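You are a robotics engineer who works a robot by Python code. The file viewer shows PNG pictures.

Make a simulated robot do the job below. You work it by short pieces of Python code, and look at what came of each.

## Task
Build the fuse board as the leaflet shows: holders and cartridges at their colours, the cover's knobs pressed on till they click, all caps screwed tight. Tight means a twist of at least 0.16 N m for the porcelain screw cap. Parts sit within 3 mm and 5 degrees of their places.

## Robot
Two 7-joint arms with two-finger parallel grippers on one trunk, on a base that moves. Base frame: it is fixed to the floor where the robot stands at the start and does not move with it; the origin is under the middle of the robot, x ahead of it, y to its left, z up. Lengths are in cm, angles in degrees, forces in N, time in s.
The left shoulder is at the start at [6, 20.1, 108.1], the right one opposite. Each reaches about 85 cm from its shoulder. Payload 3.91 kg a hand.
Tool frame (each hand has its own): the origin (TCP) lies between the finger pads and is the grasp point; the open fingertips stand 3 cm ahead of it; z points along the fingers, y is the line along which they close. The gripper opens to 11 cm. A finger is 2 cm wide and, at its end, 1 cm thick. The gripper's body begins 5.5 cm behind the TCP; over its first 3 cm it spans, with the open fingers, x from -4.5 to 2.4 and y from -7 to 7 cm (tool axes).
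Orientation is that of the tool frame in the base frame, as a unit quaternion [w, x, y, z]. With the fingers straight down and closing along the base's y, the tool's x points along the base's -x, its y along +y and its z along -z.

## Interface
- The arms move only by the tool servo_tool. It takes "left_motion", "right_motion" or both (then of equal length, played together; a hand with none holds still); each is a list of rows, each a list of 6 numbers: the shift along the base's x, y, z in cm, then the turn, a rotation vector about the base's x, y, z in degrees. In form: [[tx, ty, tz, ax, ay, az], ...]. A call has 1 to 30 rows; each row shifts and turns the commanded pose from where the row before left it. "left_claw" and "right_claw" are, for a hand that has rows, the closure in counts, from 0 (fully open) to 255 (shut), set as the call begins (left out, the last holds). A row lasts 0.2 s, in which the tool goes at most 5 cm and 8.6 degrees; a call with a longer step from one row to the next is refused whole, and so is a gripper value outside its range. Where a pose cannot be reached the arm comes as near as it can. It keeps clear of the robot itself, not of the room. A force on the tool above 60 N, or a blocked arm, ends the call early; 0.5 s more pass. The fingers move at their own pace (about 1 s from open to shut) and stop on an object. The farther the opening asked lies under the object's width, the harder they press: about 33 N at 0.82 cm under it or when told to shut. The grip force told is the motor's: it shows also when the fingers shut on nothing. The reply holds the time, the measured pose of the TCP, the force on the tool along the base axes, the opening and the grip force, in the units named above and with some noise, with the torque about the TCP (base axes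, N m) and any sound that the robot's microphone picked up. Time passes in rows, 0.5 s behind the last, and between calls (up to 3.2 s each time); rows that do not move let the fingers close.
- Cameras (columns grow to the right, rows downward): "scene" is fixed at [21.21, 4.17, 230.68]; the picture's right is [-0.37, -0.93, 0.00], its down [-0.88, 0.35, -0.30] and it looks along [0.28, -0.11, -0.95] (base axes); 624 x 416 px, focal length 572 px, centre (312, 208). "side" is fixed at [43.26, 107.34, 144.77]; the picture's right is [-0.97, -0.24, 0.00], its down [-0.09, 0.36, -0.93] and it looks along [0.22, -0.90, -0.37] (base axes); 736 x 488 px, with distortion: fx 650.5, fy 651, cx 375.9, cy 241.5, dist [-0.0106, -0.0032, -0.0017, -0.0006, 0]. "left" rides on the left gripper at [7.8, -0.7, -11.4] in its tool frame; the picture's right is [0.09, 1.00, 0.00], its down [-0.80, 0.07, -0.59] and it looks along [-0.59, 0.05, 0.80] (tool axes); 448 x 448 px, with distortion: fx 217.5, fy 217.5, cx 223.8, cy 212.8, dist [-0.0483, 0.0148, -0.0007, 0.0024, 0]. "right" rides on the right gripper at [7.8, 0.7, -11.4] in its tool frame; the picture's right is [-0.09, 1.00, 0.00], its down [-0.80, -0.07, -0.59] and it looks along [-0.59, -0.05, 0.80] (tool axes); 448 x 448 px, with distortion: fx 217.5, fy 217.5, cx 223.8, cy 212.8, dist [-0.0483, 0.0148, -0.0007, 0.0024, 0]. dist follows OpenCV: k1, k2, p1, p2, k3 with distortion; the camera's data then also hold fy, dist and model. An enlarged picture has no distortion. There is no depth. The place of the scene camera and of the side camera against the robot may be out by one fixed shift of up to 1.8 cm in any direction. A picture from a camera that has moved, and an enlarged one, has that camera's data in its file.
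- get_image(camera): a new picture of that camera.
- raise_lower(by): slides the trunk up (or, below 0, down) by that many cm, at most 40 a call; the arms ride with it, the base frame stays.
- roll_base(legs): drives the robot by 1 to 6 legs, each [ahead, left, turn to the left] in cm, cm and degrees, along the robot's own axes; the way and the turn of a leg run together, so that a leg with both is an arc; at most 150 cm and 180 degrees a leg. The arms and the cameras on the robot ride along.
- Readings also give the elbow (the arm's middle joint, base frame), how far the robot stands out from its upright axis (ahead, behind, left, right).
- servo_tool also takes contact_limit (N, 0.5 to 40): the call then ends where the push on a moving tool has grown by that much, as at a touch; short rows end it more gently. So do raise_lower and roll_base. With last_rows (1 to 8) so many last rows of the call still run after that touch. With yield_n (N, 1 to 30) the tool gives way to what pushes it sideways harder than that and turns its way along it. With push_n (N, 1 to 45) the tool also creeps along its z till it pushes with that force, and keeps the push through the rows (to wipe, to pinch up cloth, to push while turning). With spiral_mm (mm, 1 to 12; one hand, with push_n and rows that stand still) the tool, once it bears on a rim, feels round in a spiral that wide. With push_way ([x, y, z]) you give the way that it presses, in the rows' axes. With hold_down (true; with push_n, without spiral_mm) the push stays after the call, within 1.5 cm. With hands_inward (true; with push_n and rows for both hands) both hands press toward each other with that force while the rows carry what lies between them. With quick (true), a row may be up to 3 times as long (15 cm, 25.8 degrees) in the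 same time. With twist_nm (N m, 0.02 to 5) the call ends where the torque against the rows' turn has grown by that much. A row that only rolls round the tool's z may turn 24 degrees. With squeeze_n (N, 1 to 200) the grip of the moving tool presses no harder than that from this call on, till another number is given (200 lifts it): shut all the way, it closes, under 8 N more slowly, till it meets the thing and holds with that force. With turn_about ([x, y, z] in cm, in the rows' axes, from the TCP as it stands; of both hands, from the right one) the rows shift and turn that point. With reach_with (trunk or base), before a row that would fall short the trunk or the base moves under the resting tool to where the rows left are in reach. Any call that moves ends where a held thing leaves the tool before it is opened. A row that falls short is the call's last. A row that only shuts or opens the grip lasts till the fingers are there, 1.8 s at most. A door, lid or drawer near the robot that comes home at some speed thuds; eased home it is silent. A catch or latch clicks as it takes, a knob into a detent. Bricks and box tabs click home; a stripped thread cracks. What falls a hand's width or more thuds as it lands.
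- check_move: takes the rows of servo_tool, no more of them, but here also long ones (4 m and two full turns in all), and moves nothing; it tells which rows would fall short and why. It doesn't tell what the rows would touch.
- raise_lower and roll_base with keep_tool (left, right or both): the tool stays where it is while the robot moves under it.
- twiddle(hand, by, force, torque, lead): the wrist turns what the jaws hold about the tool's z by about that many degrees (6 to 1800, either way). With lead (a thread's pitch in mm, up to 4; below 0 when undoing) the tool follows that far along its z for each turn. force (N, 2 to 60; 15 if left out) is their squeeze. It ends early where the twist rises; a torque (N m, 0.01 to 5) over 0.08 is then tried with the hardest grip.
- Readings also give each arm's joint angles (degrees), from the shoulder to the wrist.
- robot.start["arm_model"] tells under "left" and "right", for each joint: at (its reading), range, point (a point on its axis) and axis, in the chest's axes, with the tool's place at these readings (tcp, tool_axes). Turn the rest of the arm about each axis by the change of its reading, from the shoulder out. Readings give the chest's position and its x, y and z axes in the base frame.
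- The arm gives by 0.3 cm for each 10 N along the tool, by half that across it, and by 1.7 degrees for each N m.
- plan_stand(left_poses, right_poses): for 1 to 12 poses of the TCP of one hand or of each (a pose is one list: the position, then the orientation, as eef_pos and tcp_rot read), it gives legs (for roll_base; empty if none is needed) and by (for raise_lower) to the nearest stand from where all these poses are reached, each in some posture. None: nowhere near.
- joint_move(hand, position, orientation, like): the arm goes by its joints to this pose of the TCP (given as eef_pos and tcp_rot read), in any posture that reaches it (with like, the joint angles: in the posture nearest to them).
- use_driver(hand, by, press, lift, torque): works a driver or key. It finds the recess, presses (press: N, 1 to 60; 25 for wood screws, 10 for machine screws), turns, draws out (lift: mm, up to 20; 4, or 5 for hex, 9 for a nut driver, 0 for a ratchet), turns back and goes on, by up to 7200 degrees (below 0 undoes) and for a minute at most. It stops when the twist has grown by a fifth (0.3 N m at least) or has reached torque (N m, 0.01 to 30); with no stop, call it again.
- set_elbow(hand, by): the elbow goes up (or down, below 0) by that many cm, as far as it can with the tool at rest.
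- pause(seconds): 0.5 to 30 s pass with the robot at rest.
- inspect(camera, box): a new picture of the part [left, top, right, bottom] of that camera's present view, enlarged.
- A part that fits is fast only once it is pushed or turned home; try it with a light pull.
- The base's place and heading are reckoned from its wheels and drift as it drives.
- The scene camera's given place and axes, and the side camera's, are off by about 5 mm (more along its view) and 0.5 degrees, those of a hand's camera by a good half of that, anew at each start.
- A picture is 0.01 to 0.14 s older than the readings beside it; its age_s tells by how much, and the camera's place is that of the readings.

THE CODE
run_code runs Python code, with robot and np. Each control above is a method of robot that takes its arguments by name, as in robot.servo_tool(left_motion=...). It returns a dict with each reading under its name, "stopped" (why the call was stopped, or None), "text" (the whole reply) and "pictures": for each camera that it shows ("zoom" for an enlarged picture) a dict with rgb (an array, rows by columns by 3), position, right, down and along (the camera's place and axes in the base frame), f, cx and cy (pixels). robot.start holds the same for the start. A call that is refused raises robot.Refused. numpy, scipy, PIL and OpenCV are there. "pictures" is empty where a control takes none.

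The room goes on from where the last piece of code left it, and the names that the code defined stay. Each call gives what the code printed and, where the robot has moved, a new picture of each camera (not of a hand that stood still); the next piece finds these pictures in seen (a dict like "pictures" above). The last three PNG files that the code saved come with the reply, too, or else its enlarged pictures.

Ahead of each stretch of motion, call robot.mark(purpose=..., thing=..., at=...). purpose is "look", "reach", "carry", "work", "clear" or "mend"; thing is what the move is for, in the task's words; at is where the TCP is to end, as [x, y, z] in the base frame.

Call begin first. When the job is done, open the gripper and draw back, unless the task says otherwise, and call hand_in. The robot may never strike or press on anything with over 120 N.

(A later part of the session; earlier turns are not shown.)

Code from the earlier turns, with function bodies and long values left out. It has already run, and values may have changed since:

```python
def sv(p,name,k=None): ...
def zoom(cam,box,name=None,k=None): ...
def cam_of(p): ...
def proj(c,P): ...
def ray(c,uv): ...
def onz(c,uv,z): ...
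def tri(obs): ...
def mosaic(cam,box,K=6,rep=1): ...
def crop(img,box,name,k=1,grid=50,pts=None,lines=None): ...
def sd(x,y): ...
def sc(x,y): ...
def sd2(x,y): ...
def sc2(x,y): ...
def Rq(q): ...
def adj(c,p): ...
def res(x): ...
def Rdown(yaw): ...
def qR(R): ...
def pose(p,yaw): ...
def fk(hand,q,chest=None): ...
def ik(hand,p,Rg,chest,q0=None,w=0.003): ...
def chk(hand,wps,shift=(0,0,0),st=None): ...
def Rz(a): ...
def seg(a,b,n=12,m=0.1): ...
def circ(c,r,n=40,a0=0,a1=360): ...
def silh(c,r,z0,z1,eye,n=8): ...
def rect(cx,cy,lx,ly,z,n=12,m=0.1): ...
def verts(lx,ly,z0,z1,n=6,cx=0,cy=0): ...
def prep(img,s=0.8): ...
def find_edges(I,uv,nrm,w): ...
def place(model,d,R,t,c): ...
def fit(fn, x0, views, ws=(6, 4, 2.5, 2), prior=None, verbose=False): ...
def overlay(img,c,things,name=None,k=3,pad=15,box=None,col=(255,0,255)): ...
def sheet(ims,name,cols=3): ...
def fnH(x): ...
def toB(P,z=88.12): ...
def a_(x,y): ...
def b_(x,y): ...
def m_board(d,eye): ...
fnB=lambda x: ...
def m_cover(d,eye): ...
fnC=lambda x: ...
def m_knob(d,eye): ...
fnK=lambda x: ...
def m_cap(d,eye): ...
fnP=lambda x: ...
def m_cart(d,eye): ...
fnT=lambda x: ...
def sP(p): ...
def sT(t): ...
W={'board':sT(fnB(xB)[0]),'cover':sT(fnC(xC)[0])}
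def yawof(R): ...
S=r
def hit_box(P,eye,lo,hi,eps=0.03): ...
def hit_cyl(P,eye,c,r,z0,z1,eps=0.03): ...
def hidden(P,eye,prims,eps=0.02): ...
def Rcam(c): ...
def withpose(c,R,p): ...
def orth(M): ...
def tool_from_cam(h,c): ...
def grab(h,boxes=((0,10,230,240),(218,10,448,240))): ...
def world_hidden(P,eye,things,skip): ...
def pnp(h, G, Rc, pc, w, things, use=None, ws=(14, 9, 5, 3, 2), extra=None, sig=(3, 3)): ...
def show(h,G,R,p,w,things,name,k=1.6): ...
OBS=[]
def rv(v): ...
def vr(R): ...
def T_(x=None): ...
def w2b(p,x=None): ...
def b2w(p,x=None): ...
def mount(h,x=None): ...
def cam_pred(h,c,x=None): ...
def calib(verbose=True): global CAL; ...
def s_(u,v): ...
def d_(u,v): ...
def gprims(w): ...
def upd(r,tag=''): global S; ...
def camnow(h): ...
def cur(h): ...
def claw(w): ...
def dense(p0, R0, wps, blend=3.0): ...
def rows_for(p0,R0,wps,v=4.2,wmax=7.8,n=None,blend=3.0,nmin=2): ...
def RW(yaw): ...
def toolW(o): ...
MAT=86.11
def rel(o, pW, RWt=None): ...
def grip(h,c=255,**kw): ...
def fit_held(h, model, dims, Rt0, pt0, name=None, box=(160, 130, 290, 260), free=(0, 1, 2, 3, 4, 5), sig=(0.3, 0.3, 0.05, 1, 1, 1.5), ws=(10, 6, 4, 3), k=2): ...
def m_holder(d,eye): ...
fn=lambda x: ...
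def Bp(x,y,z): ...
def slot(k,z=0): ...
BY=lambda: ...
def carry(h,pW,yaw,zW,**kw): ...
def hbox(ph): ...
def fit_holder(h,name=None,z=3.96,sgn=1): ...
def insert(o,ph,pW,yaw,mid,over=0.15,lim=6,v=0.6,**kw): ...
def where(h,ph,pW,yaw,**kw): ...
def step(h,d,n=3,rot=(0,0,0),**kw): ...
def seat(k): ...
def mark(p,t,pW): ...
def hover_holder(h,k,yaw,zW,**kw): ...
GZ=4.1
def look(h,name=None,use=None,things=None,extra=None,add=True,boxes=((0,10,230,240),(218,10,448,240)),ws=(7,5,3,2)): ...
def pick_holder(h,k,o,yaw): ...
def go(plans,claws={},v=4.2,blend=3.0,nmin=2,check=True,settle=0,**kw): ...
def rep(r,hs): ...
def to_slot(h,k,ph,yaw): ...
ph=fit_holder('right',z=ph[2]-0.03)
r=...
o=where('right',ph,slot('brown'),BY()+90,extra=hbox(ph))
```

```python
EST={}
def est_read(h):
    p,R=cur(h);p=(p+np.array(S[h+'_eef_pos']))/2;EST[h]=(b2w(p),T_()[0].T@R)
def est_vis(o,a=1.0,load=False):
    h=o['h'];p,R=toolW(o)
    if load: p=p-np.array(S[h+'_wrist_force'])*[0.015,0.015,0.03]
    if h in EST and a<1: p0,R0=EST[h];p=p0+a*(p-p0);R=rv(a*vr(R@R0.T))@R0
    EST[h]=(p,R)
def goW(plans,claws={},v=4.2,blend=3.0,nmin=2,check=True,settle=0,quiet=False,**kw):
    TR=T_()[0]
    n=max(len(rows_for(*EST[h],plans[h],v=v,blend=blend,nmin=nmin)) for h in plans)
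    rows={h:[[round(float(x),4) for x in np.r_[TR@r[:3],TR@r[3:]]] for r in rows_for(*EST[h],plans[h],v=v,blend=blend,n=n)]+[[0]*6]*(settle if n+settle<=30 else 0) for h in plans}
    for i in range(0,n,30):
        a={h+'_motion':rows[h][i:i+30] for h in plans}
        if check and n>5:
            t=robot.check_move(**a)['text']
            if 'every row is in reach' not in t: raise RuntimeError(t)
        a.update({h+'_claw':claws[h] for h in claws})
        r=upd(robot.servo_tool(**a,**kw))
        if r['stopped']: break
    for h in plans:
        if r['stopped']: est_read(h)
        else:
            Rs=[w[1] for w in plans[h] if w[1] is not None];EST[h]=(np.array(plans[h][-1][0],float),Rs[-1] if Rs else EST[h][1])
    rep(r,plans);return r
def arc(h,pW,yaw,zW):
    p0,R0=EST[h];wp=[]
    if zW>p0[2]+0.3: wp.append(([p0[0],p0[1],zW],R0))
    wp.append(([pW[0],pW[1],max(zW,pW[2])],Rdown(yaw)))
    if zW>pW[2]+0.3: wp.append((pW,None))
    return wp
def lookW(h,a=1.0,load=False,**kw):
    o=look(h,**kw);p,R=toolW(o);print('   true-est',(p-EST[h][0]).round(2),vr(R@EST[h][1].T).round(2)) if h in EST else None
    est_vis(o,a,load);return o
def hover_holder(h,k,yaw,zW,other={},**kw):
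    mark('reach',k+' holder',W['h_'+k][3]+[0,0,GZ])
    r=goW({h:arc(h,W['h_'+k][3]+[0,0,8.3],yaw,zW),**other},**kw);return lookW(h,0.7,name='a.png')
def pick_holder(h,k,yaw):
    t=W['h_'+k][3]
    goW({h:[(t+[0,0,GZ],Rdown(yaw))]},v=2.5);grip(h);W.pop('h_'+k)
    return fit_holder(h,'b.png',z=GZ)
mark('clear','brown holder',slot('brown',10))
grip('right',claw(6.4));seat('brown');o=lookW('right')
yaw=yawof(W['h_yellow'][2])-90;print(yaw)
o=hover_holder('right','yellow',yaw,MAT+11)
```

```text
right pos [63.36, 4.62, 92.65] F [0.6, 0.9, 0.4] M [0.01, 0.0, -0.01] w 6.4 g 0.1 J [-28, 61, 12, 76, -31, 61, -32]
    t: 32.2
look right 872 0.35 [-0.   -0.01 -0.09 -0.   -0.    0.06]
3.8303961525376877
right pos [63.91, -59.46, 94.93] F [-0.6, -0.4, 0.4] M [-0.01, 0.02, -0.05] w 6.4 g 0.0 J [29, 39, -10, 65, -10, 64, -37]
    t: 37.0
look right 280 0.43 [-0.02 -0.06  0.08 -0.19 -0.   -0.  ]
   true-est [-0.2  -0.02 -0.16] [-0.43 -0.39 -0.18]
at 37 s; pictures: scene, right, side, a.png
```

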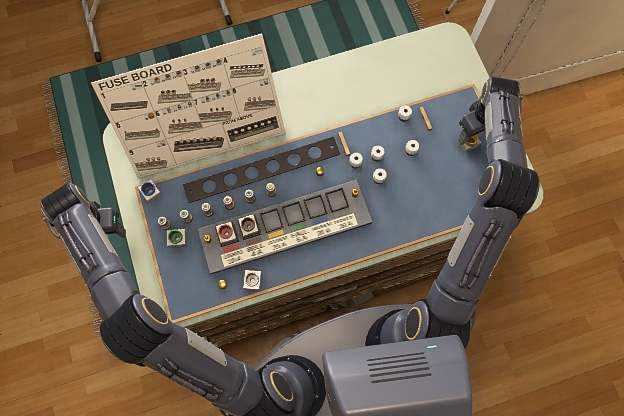

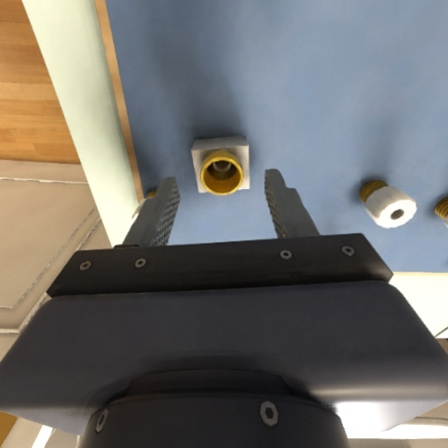

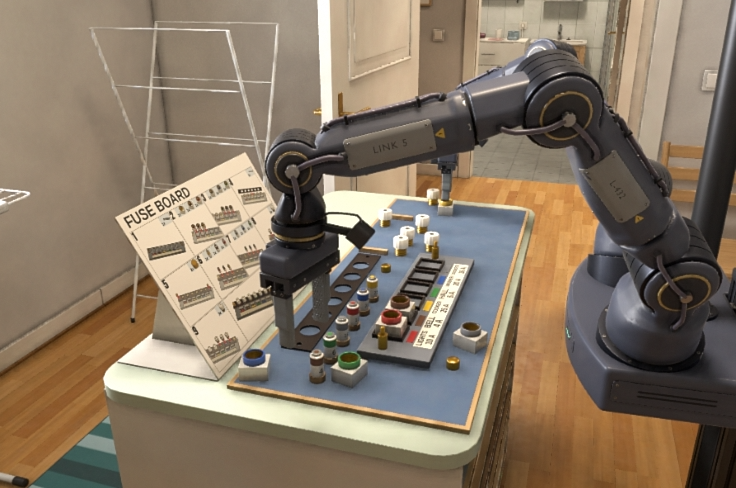

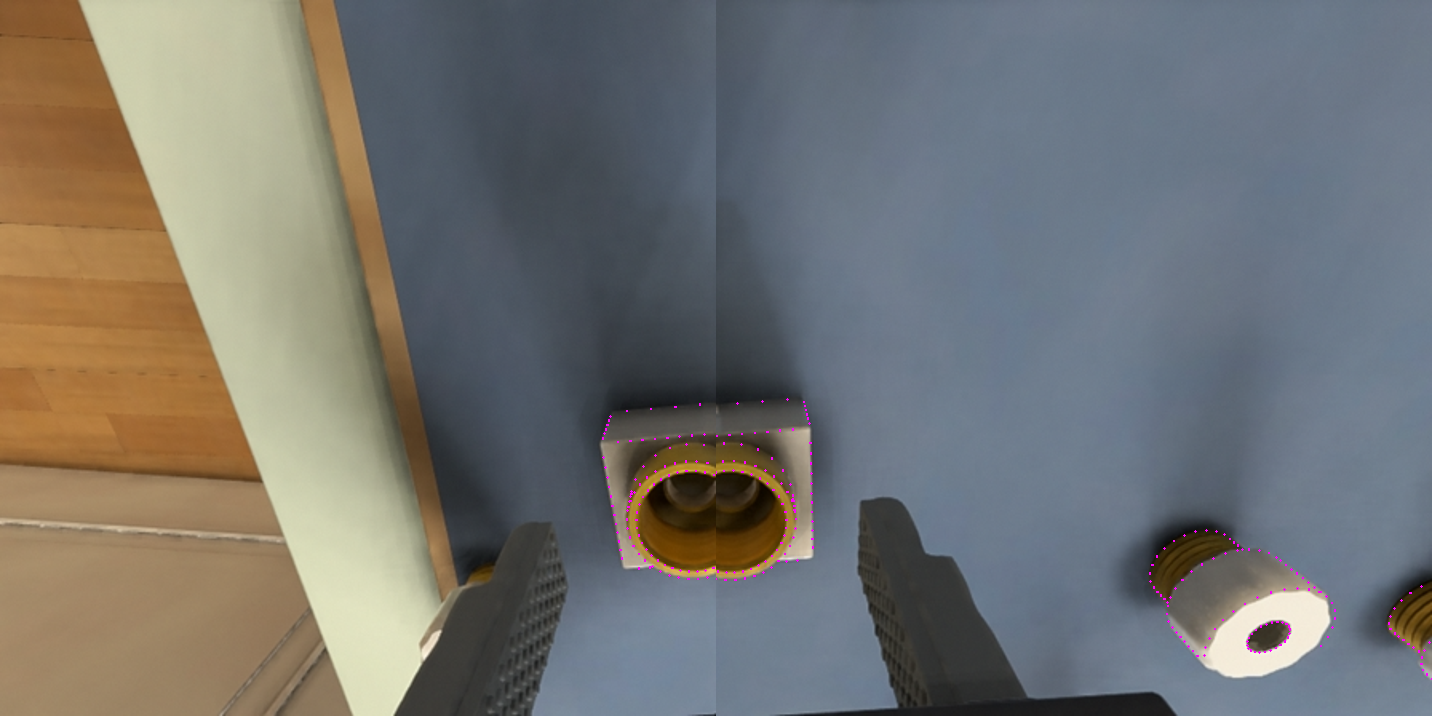

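```python
def to_slot(h,k,ph,yaw,zW=MAT+12,other={},**kw):
    mark('carry',k+' holder',slot(k,ph[2]))
    goW({h:arc(h,slot(k,1.5)-Rdown(yaw)@ph,yaw,zW),**other},settle=1,**kw)
    o=lookW(h,0.7,extra=hbox(ph),name='a.png');p,R=toolW(o);print('part-goal',(p+R@ph-slot(k)).round(2),vr(R@Rdown(yaw).T).round(2));calib(False);return o
ph=pick_holder('right','yellow',yaw)
assert 4.4<S['right_grip_width']<4.65
o=to_slot('right','yellow',ph,BY()+90)
ph=fit_holder('right',z=ph[2]-0.02)
```

```text
right pos [64.03, -59.43, 90.68] F [-0.4, 0.2, -0.5] M [0.0, 0.0, -0.02] w 6.4 g 0.0 J [31, 43, -10, 66, -10, 60, -37]
    t: 38.0
right pos [64.21, -59.42, 90.74] F [0.4, -0.1, -0.5] M [0.01, -0.02, 0.02] w 4.52 g 33.0 J [31, 43, -10, 65, -10, 60, -37]
    t: 39.1
held [-0.05 -0.02 -0.1  -0.    0.5  -0.18] 200 0.32
in hand [-0.05 -0.02  4.  ]
right pos [62.74, -1.61, 93.65] F [0.1, -0.1, -0.8] M [0.03, 0.0, 0.0] w 4.52 g 32.4 J [-24, 52, 11, 86, -31, 57, -35]
    t: 44.0
look right 517 0.25 [ 0.08 -0.18 -0.05 -0.06 -0.04  0.09]
   true-est [-0.04 -0.17 -0.36] [ 0.  -0.1 -0.1]
part-goal [-0.04 -0.17  1.14] [ 0.  -0.1 -0.1]
held [-0.02 -0.02 -0.01 -0.02  0.59  0.21] 201 0.47
in hand [-0.02 -0.02  3.97]
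at 44 s; pictures: scene, right, side, b.png, a.png
```

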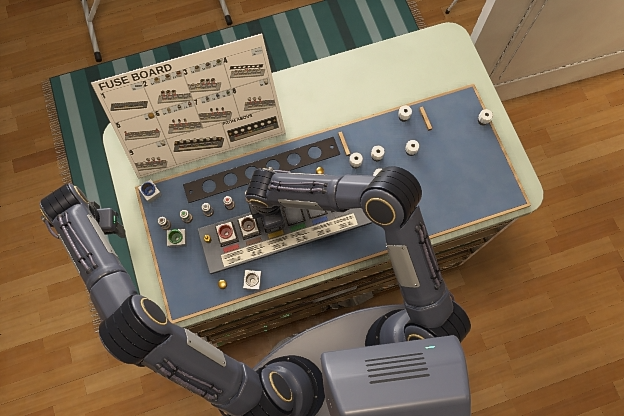

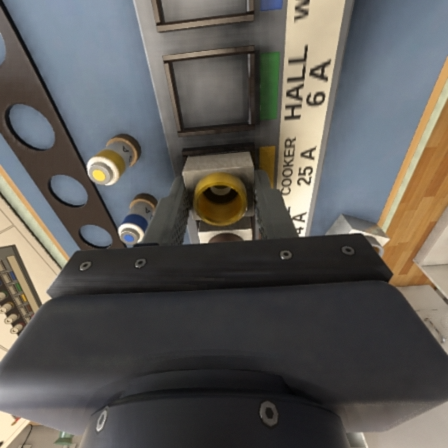

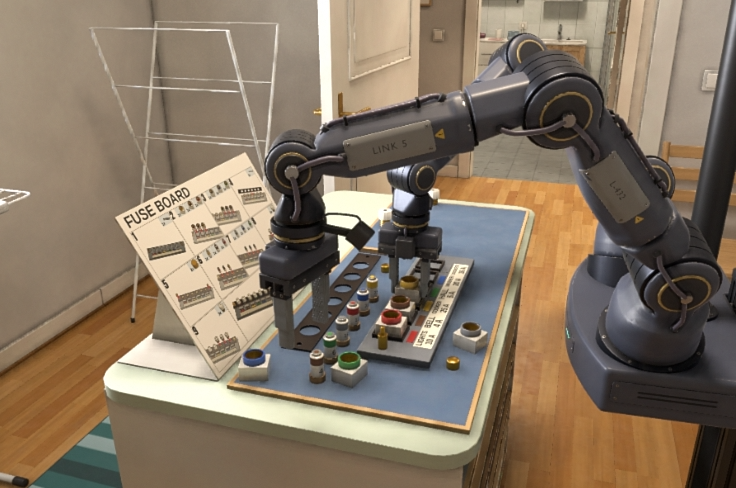

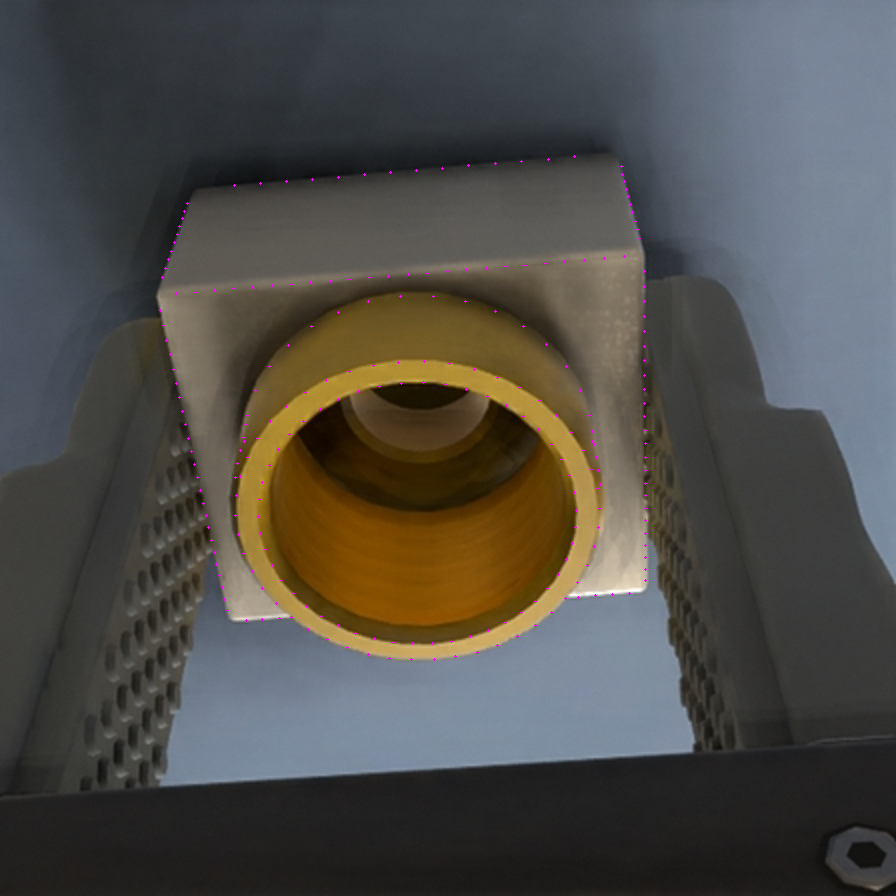

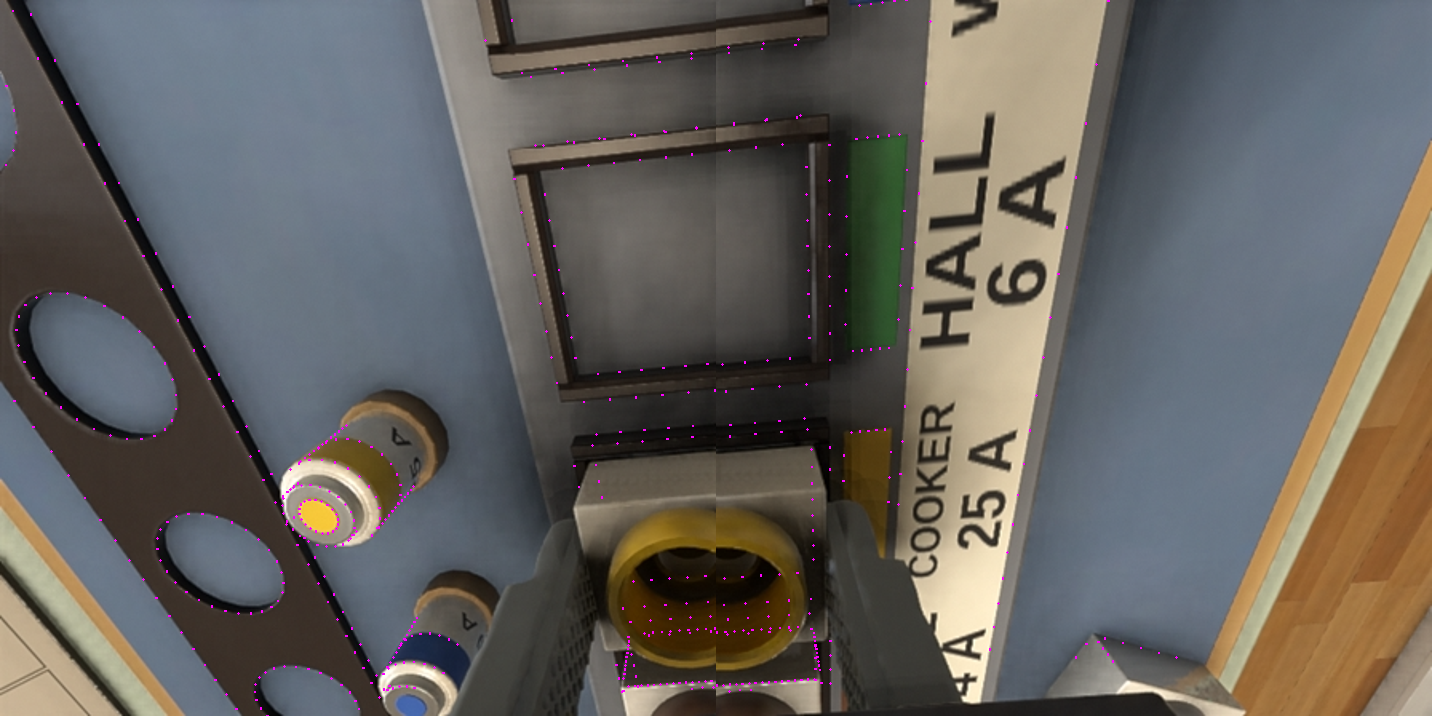

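```python
def insertW(h,ph,pW,yaw,mid,over=0.15,lim=12,v=0.45,**kw):
    R=Rdown(yaw);z=(EST[h][0]+R@ph-pW)[2]
    return goW({h:[(pW+[0,0,min(mid,z-0.05)]-R@ph,R,0.1),(pW+[0,0,-over]-R@ph,None)]},v=v,contact_limit=lim,check=False,**kw)
def whereW(h,ph,pW,yaw,load=True,**kw):
    o=lookW(h,load=load,**kw);p,R=toolW(o);e=p+R@ph-pW;print('part-goal',e.round(2),vr(R@Rdown(yaw).T).round(2));return e
est_vis(o)
r=insertW('right',ph,slot('yellow'),BY()+90,1.15)
e=whereW('right',ph,slot('yellow'),BY()+90,extra=hbox(ph))
```

```text
right pos [62.92, -1.29, 92.39] F [0.0, 0.1, -0.9] M [-0.02, -0.01, 0.0] w 4.52 g 33.0 J [-24, 54, 10, 86, -31, 56, -35]
    t: 45.2
look right 420 0.22 [-0.04 -0.09  0.04 -0.03 -0.01  0.03]
   true-est [0.03 0.04 0.16] [ 0.01 -0.06 -0.16]
part-goal [0.03 0.04 0.01] [ 0.01 -0.06 -0.16]
at 45 s; pictures: scene, right, side, 192_zoom.png, 193_zoom.png
```

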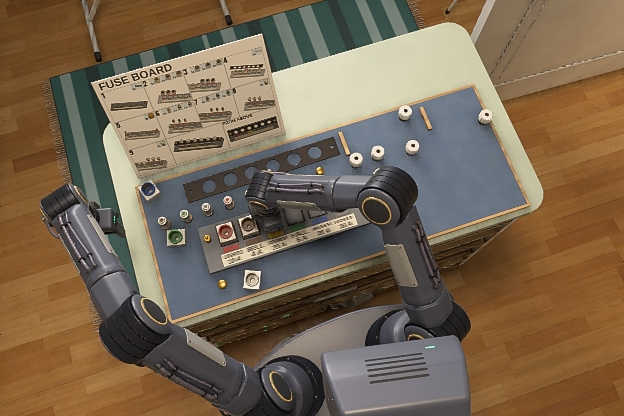

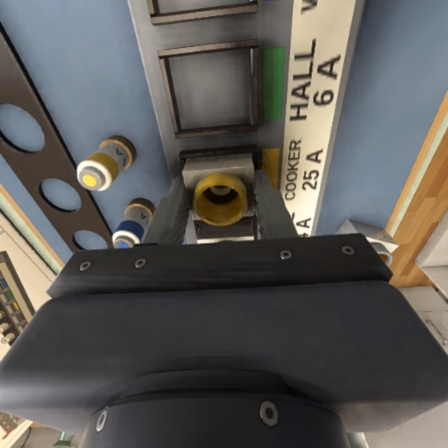

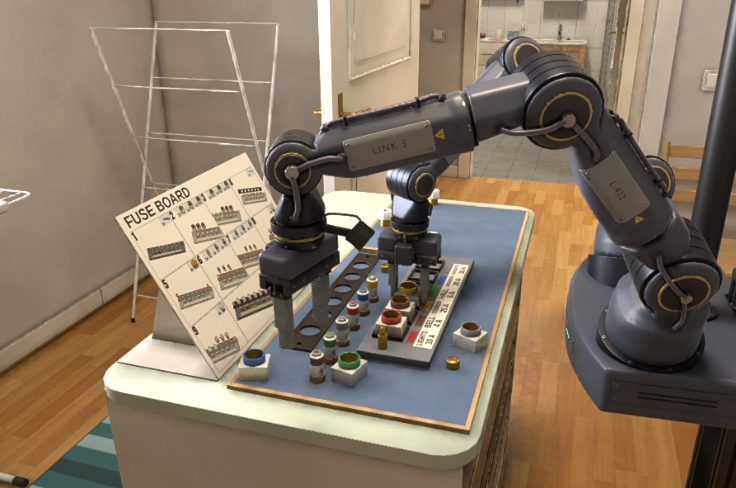

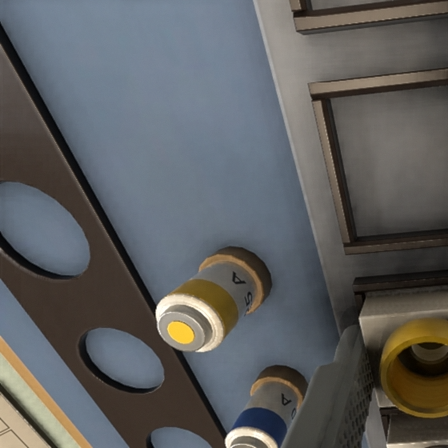

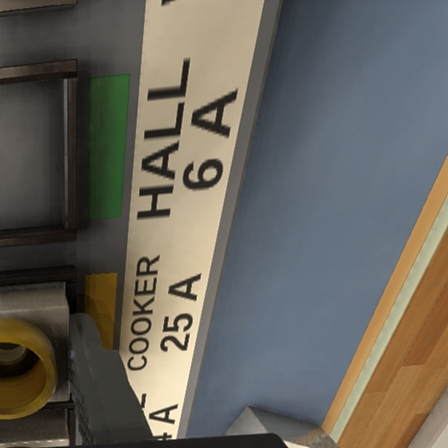

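```python
mark('clear','yellow holder',[66,-46,101])
grip('right',claw(6.4));seat('yellow');o=lookW('right');o=lookW('left')
yaw=yawof(W['h_green'][2])-90;print(yaw)
o=hover_holder('left','green',yaw,MAT+13,other={'right':arc('right',[66,-46,101],20,101)})
calib(2)
```

```text
right pos [62.9, -1.33, 92.34] F [0.2, 0.0, 0.3] M [0.06, 0.0, -0.05] w 6.42 g 0.2 J [-24, 54, 10, 86, -31, 56, -35]
    t: 46.1
look right 648 0.37 [-0.02 -0.1   0.02 -0.   -0.13  0.06]
   true-est [-0.02 -0.04 -0.11] [-0.04 -0.06  0.05]
look left 999 0.39 [ 0.08  0.17  0.15 -0.01  0.01 -0.05]
-16.523148850993024
left pos [67.74, 22.94, 95.11] F [-0.1, 0.2, 0.3] M [-0.01, -0.03, 0.02] w 6.61 g 0.1 J [1, 37, -8, 87, -19, 55, -12]
right pos [65.66, -46.03, 101.92] F [-0.1, 0.3, 0.8] M [0.0, -0.01, -0.05] w 6.42 g 0.0 J [14, 29, -7, 77, -16, 67, -35]
    t: 50.1
look left 736 0.44 [ 0.03  0.1  -0.    0.07  0.45 -0.15]
   true-est [ 0.07 -0.13 -0.07] [ 0.    0.25 -0.11]
T [-0.32 -0.27  0.7   0.05 -0.01  0.25] L [-0.2  -0.32  0.12  0.23  0.14 -0.38] R [ 0.08  0.17  0.05 -0.05  0.05 -0.13] [0.96 2.87]
   left [-0.06 -0.16 -0.12] [0.02 0.06 0.03]
   left [-0.04 -0.09 -0.03] [-0.06 -0.39  0.13]
at 50 s; pictures: scene, right, left, side, a.png
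```

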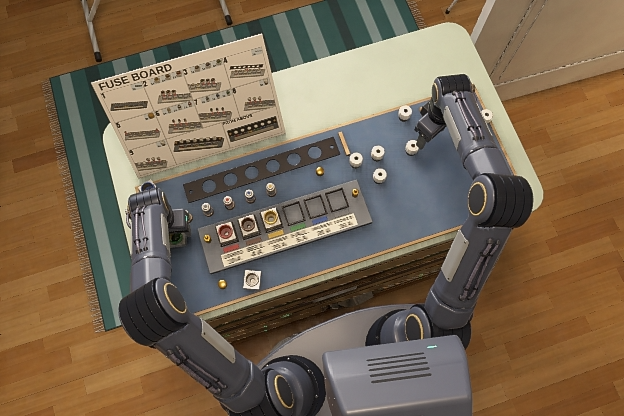

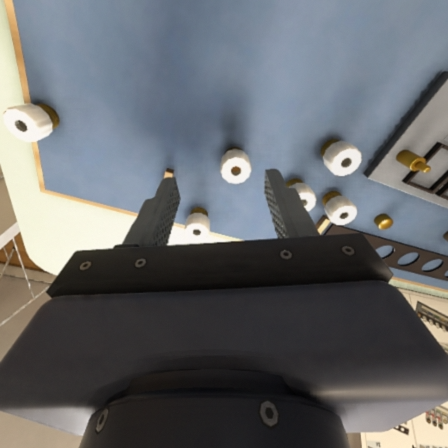

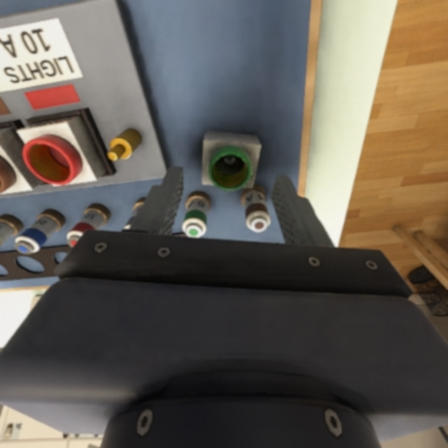

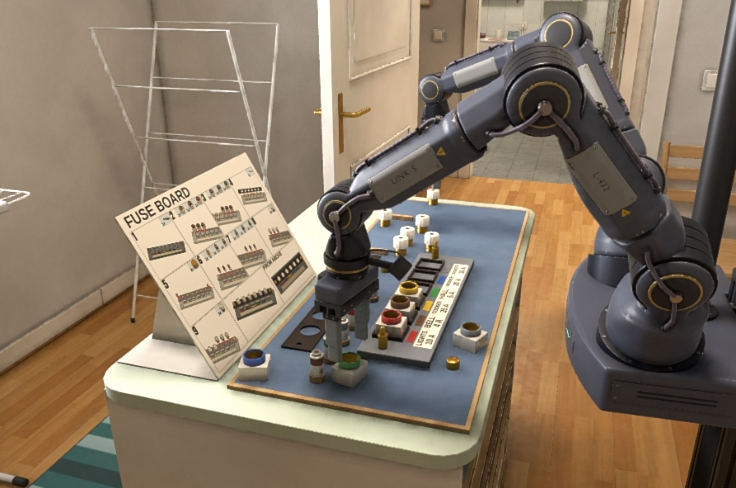

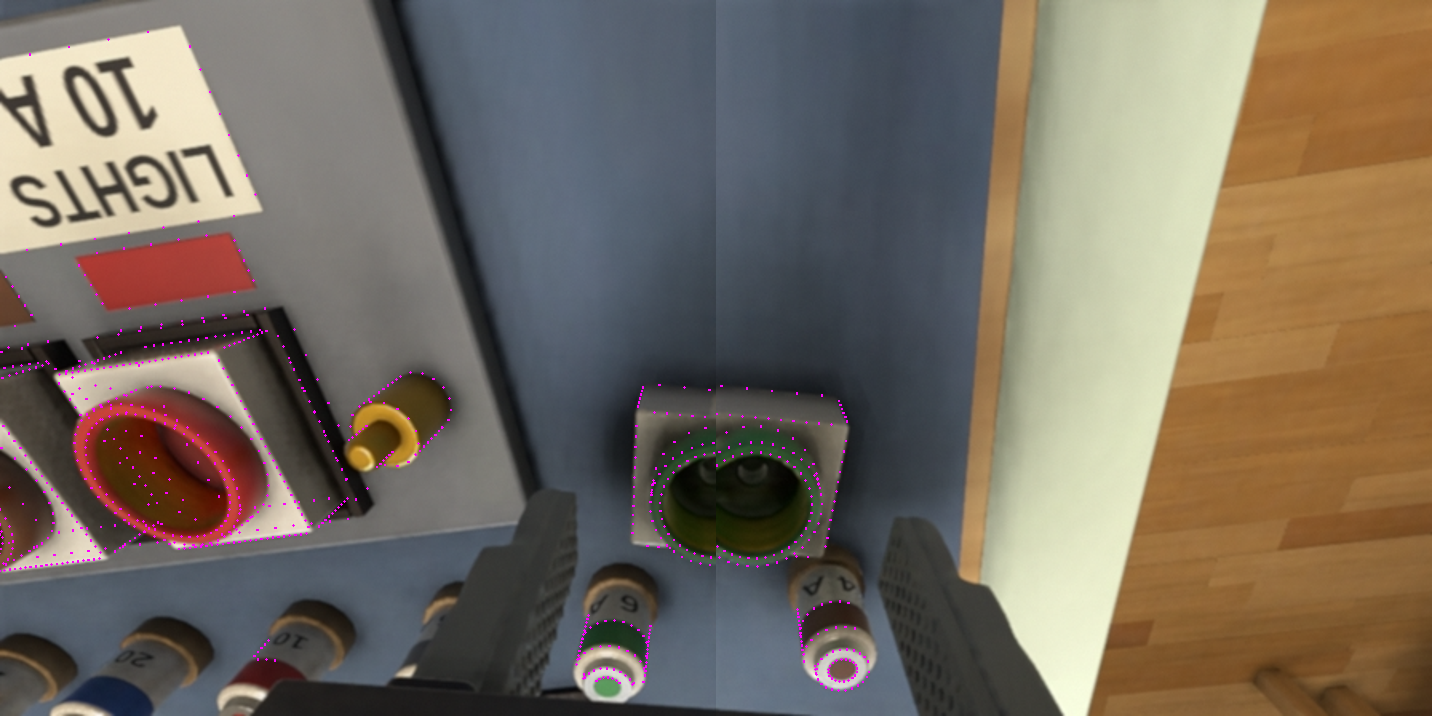

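```python
def to_slot(h,k,ph,yaw,zW=MAT+12,other={},**kw):
    mark('carry',k+' holder',slot(k,ph[2]))
    goW({h:arc(h,slot(k,1.65)-Rdown(yaw)@ph,yaw,zW),**other},settle=1,**kw)
    o=lookW(h,1.0,extra=hbox(ph),name='a.png');p,R=toolW(o);print('part-goal',(p+R@ph-slot(k)).round(2),vr(R@Rdown(yaw).T).round(2));calib(False);return o
ph=pick_holder('left','green',yaw)
assert 4.4<S['left_grip_width']<4.65
o=to_slot('left','green',ph,BY()-90,zW=MAT+12.5,blend=2.0)
ph=fit_holder('left','b.png',z=ph[2]-0.02)
```

```text
left pos [67.81, 22.95, 90.98] F [0.4, 0.4, -0.2] M [0.04, 0.01, 0.01] w 6.61 g 0.0 J [2, 41, -8, 88, -20, 50, -12]
    t: 51.1
left pos [67.84, 22.92, 91.02] F [-0.1, 0.9, 0.1] M [0.0, 0.0, -0.01] w 4.51 g 32.8 J [2, 41, -8, 88, -19, 50, -12]
    t: 52.4
held [ 0.01  0.03  0.11  0.02  1.04 -0.14] 203 0.49
in hand [0.01 0.03 4.21]
left pos [62.59, -7.38, 94.63] F [0.0, 0.2, -1.7] M [-0.03, -0.02, -0.01] w 4.51 g 32.9 J [-22, 50, 12, 87, -32, 58, -42]
    t: 56.4
look left 469 0.42 [ 0.2   0.11 -0.1   0.31 -0.13  0.06]
   true-est [0.1  0.04 0.09] [ 0.06 -0.21  0.27]
part-goal [0.12 0.04 1.74] [ 0.06 -0.21  0.27]
held [ 0.05  0.   -0.02  0.52  0.69  0.17] 199 0.68
in hand [0.05 0.   4.18]
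at 56 s; pictures: scene, left, side, a.png, b.png
```

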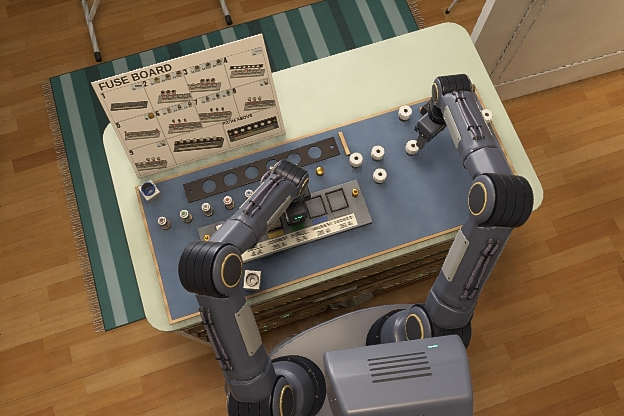

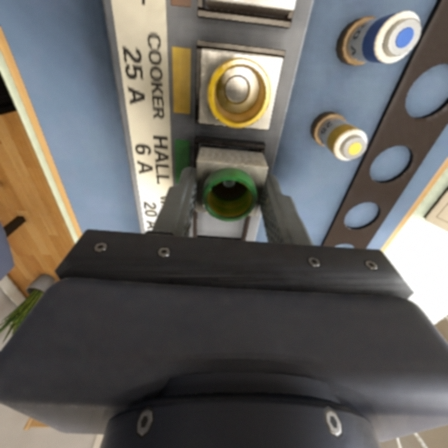

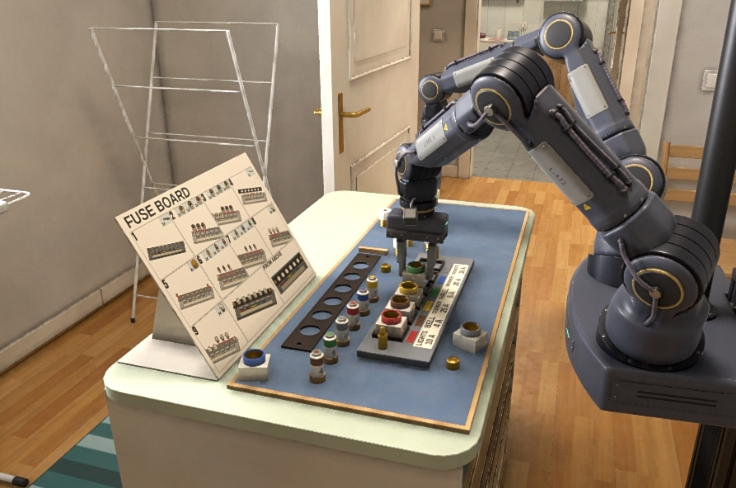

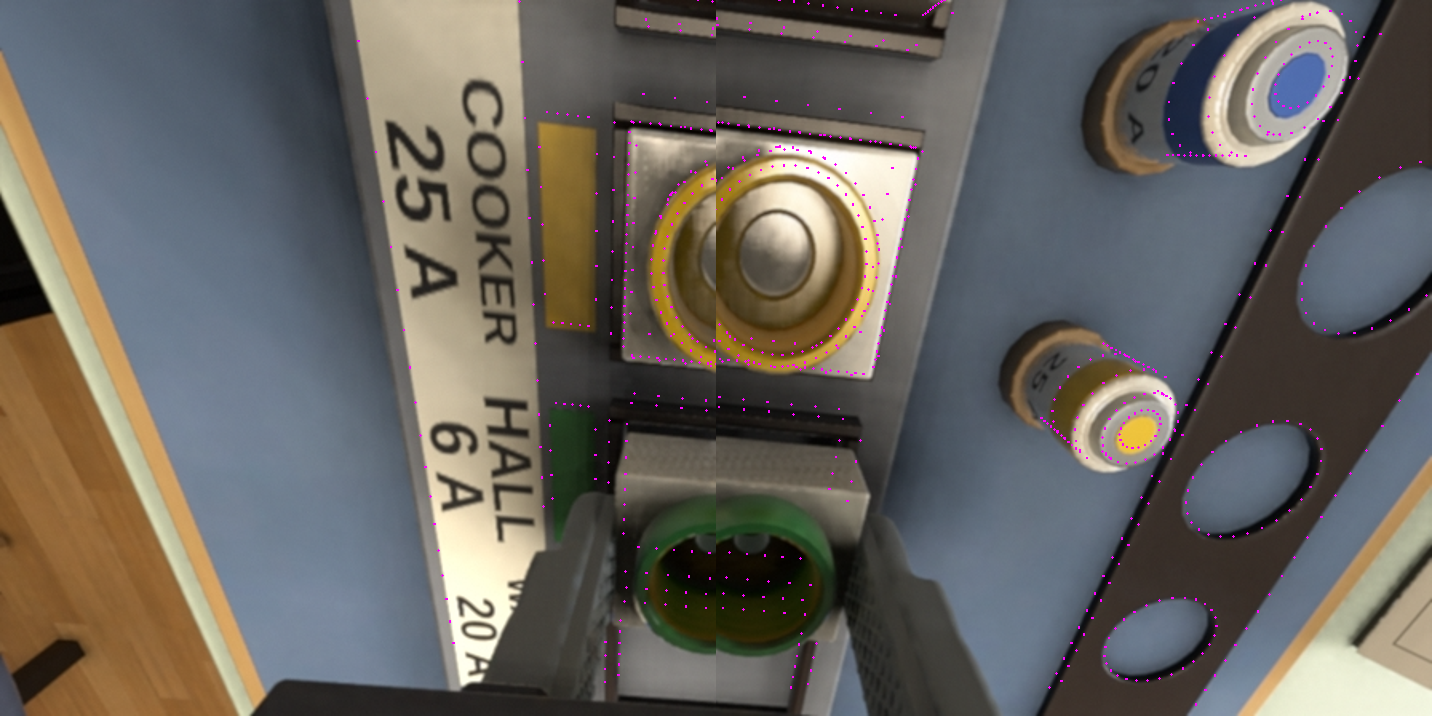

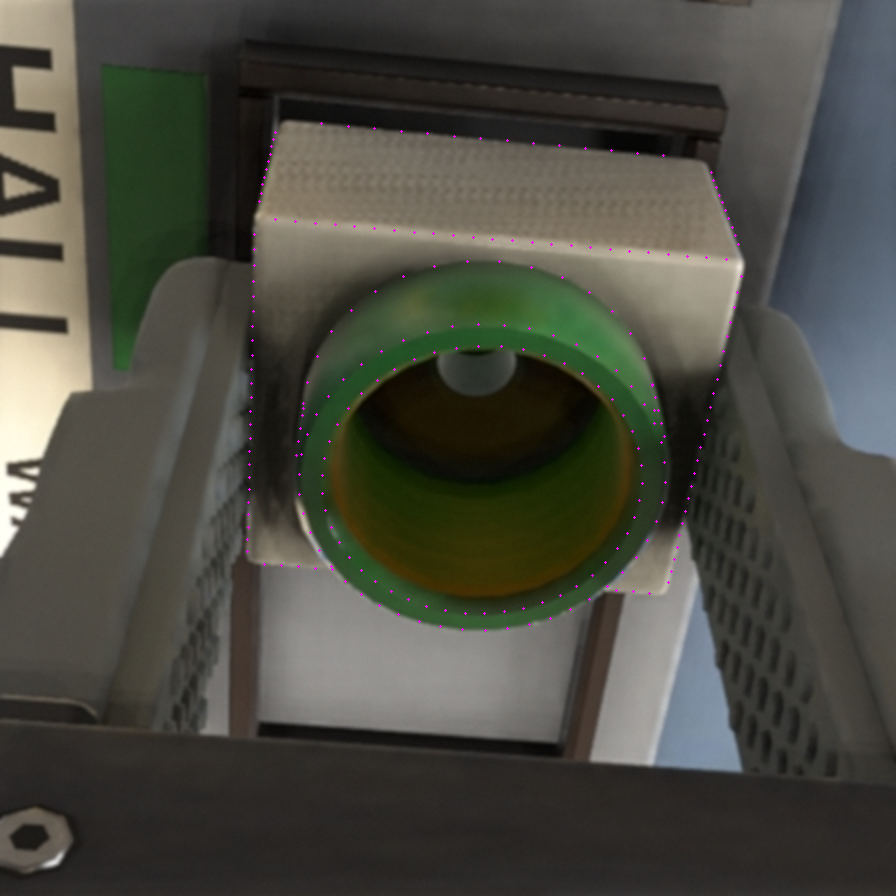

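```python
OBS.pop()
def score(inf,R,p):
    sc_=0
    for c,P,u,n,wt in inf['ob']:
        e=((proj(withpose(c,R,p),P)-u)*n).sum(1);sc_+=(wt*np.exp(-0.5*(e/0.6)**2)).sum()
    return sc_
def look(h,name=None,use=None,things=None,extra=None,add=True,boxes=((0,10,230,240),(218,10,448,240)),ws=(8,5,3,2)):
    things=W if things is None else things
    G=grab(h,boxes);c=G[0]['c'];R0,p0=cam_pred(h,c);w=S[h+'_grip_width'];best=None;scs=[]
    for d,ws_ in(([0,0,0],(14,10)+ws),([0,0,0],ws),([0,0.2,0],ws),([0,-0.2,0],ws),([0,0,0.25],ws),([0,0,-0.25],ws)):
        R,p,inf=pnp(h,G,R0,p0+R0@np.array(d),w,things,use=use,extra=extra,ws=ws_,sig=(0.15,0.04));s_=score(inf,R,p);scs.append(round(s_))
        if best is None or s_>best[0]: best=(s_,R,p,inf)
    s_,R,p,inf=best
    print('look',h,inf['n'],inf['med'],scs,(p+R[:,2]*18-p0-R0[:,2]*18).round(2),vr(R@R0.T).round(2))
    if name: show(h,G,R,p,w,things,name)
    o=dict(h=h,c=c,R=R,p=p,ob=inf['ob'],G=G)
    if add and inf['n']>450: OBS.append(o)
    return o
calib(False)
import time;t0=time.time()
e=whereW('left',ph,slot('green'),BY()-90,load=False,extra=hbox(ph),name='a.png');print(time.time()-t0);calib(3)
```

```text
look left 676 0.4 [423, 262, 244, 423, 242, 423] [ 0.2   0.22 -0.05] [ 0.27 -0.06 -0.  ]
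   true-est [0.02 0.14 0.03] [-0.04  0.08 -0.06]
part-goal [0.11 0.22 1.81] [ 0.02 -0.14  0.21]
9.870229721069336
T [-0.34 -0.28  0.71  0.04  0.02  0.25] L [-0.21 -0.31  0.11  0.24  0.21 -0.38] R [ 0.08  0.17  0.05 -0.07  0.06 -0.13] [0.96 2.87]
   left [-0.06 -0.14 -0.12] [0.03 0.1  0.02]
   left [-0.03 -0.08 -0.02] [-0.05 -0.35  0.13]
   left [-0.18 -0.21  0.01] [-0.2   0.04 -0.  ]
at 56 s; pictures: a.png
```

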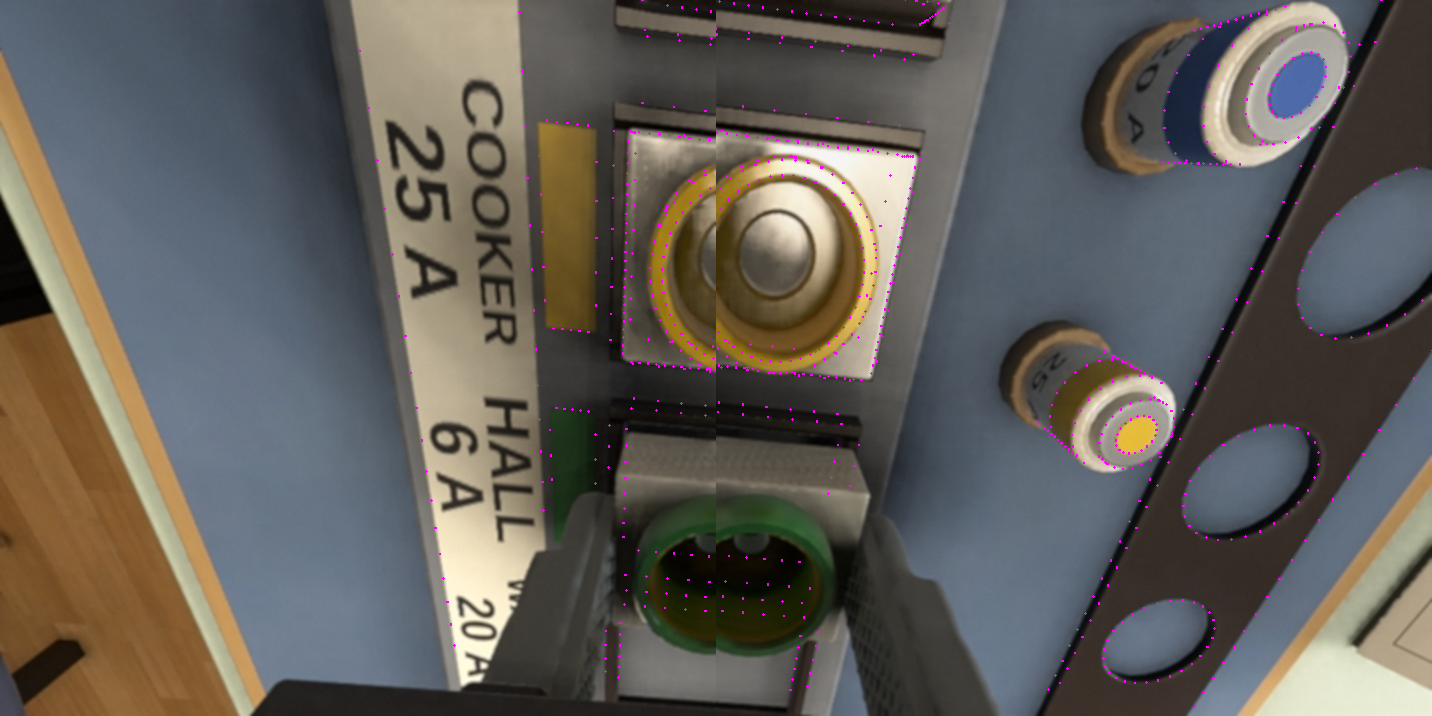

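```python
r=insertW('left',ph,slot('green'),BY()-90,1.25)
e=whereW('left',ph,slot('green'),BY()-90,extra=hbox(ph),name='a.png')
```

```text
left pos [62.53, -7.62, 92.65] F [-0.2, 2.6, 5.6] M [0.12, 0.07, 0.04] w 4.51 g 32.9 J [-22, 52, 11, 88, -32, 56, -41]
    t: 57.9
look left 589 0.39 [365, 182, 144, 165, 139, 366] [0.26 0.17 0.01] [ 0.14 -0.08  0.08]
   true-est [-0.   -0.04  0.14] [ 0.09 -0.19  0.28]
part-goal [ 0.01 -0.04 -0.01] [ 0.09 -0.19  0.28]
at 58 s; pictures: scene, left, side, a.png
```

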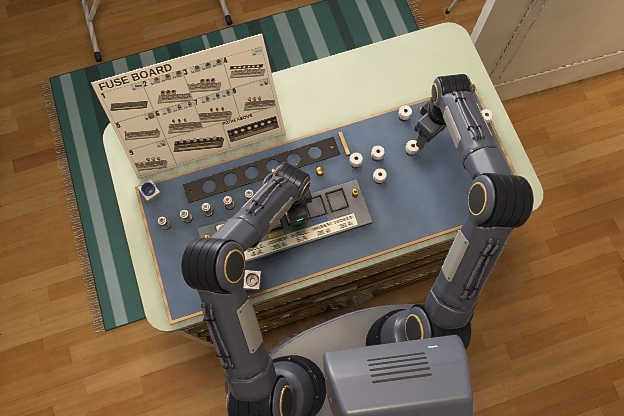

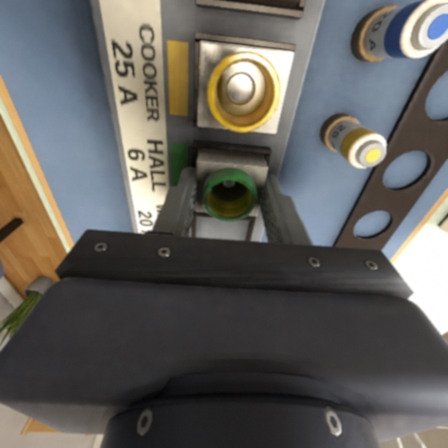

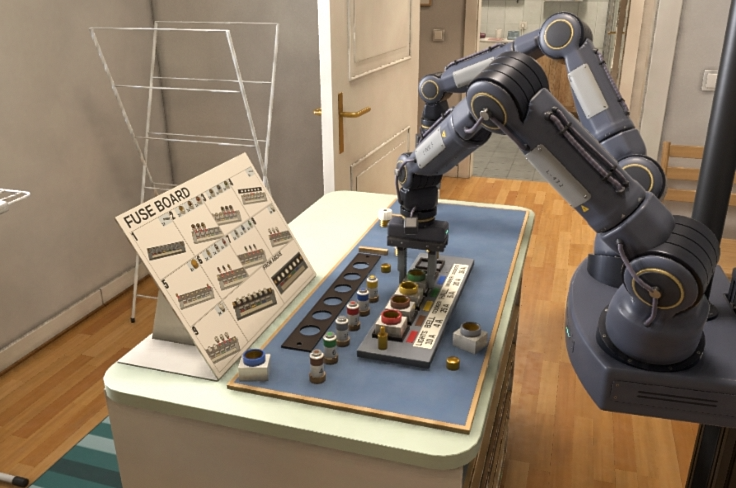

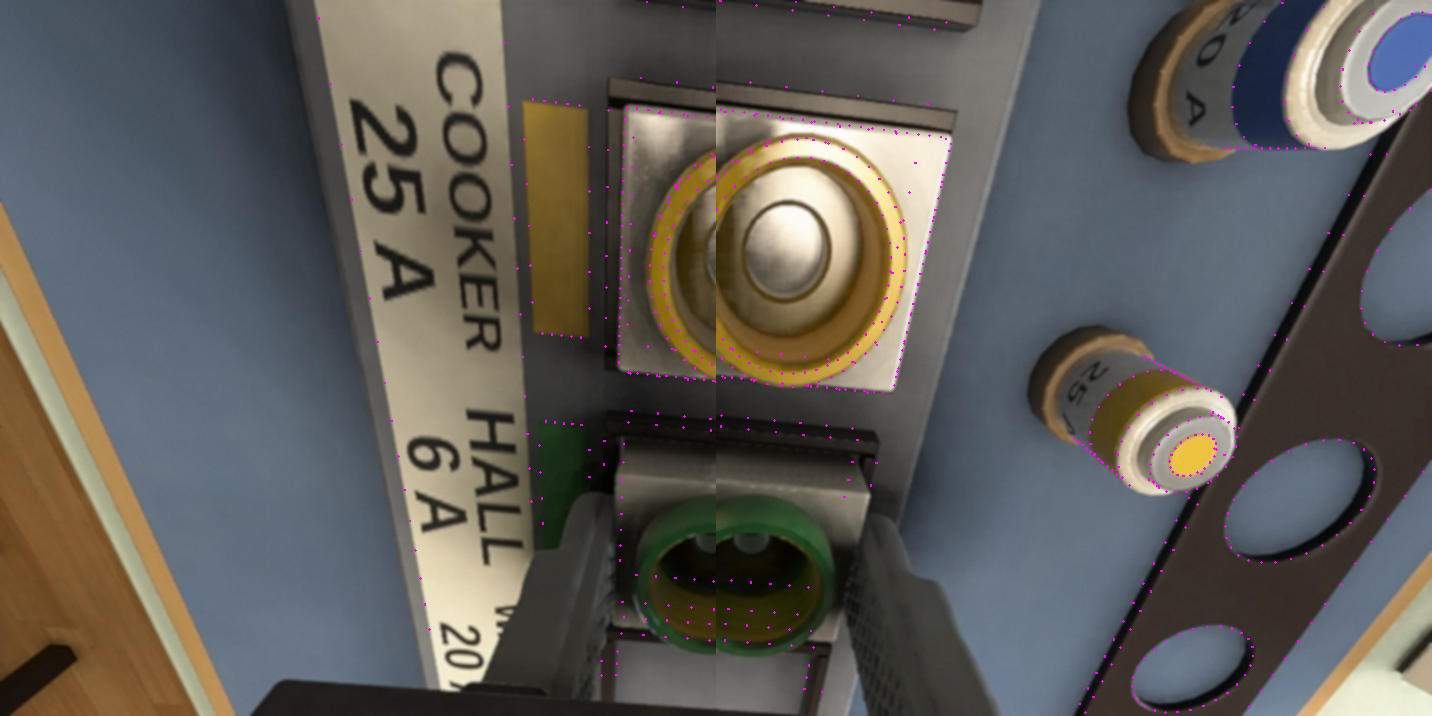

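```python
LASTOFF={'left':np.zeros(3),'right':np.zeros(3)}
def look(h,name=None,use=None,things=None,extra=None,add=True,boxes=((0,10,230,240),(218,10,448,240)),ws=(8,5,3,2)):
    things=W if things is None else things
    G=grab(h,boxes);c=G[0]['c'];R0,p0=cam_pred(h,c);w=S[h+'_grip_width'];best=None;scs=[]
    p1=p0+LASTOFF[h];starts=[(p1,(14,10)+ws),(p1,ws)]+[(p1+R0@np.array(d),ws) for d in([0,0.2,0],[0,-0.2,0],[0,0,0.25],[0,0,-0.25])]
    if h in EST:
        Rm,pm=mount(h);pe=EST[h][0]+R0@Rm.T@pm
        if np.linalg.norm(pe-p1)<1: starts.append((pe,ws))
    for ps_,ws_ in starts:
        R,p,inf=pnp(h,G,R0,ps_,w,things,use=use,extra=extra,ws=ws_,sig=(0.15,0.04));s_=score(inf,R,p);scs.append(round(s_))
        if best is None or s_>best[0]: best=(s_,R,p,inf)
    s_,R,p,inf=best;off=p+R[:,2]*18-p0-R0[:,2]*18;LASTOFF[h]=0.4*LASTOFF[h]+0.6*off
    print('look',h,inf['n'],inf['med'],scs,off.round(2),vr(R@R0.T).round(2))
    if name: show(h,G,R,p,w,things,name)
    o=dict(h=h,c=c,R=R,p=p,ob=inf['ob'],G=G)
    if add and inf['n']>450: OBS.append(o)
    return o
def to_slot(h,k,ph,yaw,zW=MAT+12,other={},**kw):
    mark('carry',k+' holder',slot(k,ph[2]))
    goW({h:arc(h,slot(k,1.65)-Rdown(yaw)@ph,yaw,zW),**other},settle=1,**kw)
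    return whereW(h,ph,slot(k),yaw,load=False,extra=hbox(ph),name='a.png')
LASTOFF['left']=np.array([0.2,0.15,0])
mark('clear','green holder',slot('green',10))
grip('left',claw(6.3));seat('green');o=lookW('left')
yaw=yawof(W['h_blue'][2])-90;print(yaw)
o=hover_holder('left','blue',yaw,MAT+11)
zoom('side',[190,270,340,400],'b.png')
```

```text
left pos [62.55, -7.71, 92.76] F [-0.1, -0.3, -0.2] M [0.03, -0.01, -0.01] w 6.3 g 0.1 J [-22, 52, 11, 88, -32, 56, -41]
    t: 59.5
look left 806 0.42 [442, 442, 256, 443, 440, 443, 443] [ 0.09  0.26 -0.01] [ 0.12 -0.07 -0.05]
   true-est [-0.   -0.05  0.18] [ 0.1  -0.02 -0.08]
-74.5921817046935
left pos [82.58, 25.54, 94.99] F [0.0, -0.7, 0.1] M [-0.01, 0.0, -0.01] w 6.3 g 0.1 J [9, 64, 7, 34, -26, 82, -77]
    t: 62.5
look left 408 0.38 [234, 235, 235, 235, 234, 234, 234] [-0.09  0.23  0.03] [-0.   -0.   -0.11]
   true-est [-0.11  0.05 -0.19] [-0.32  0.31 -0.26]
at 63 s; pictures: scene, left, side, a.png, b.png
```

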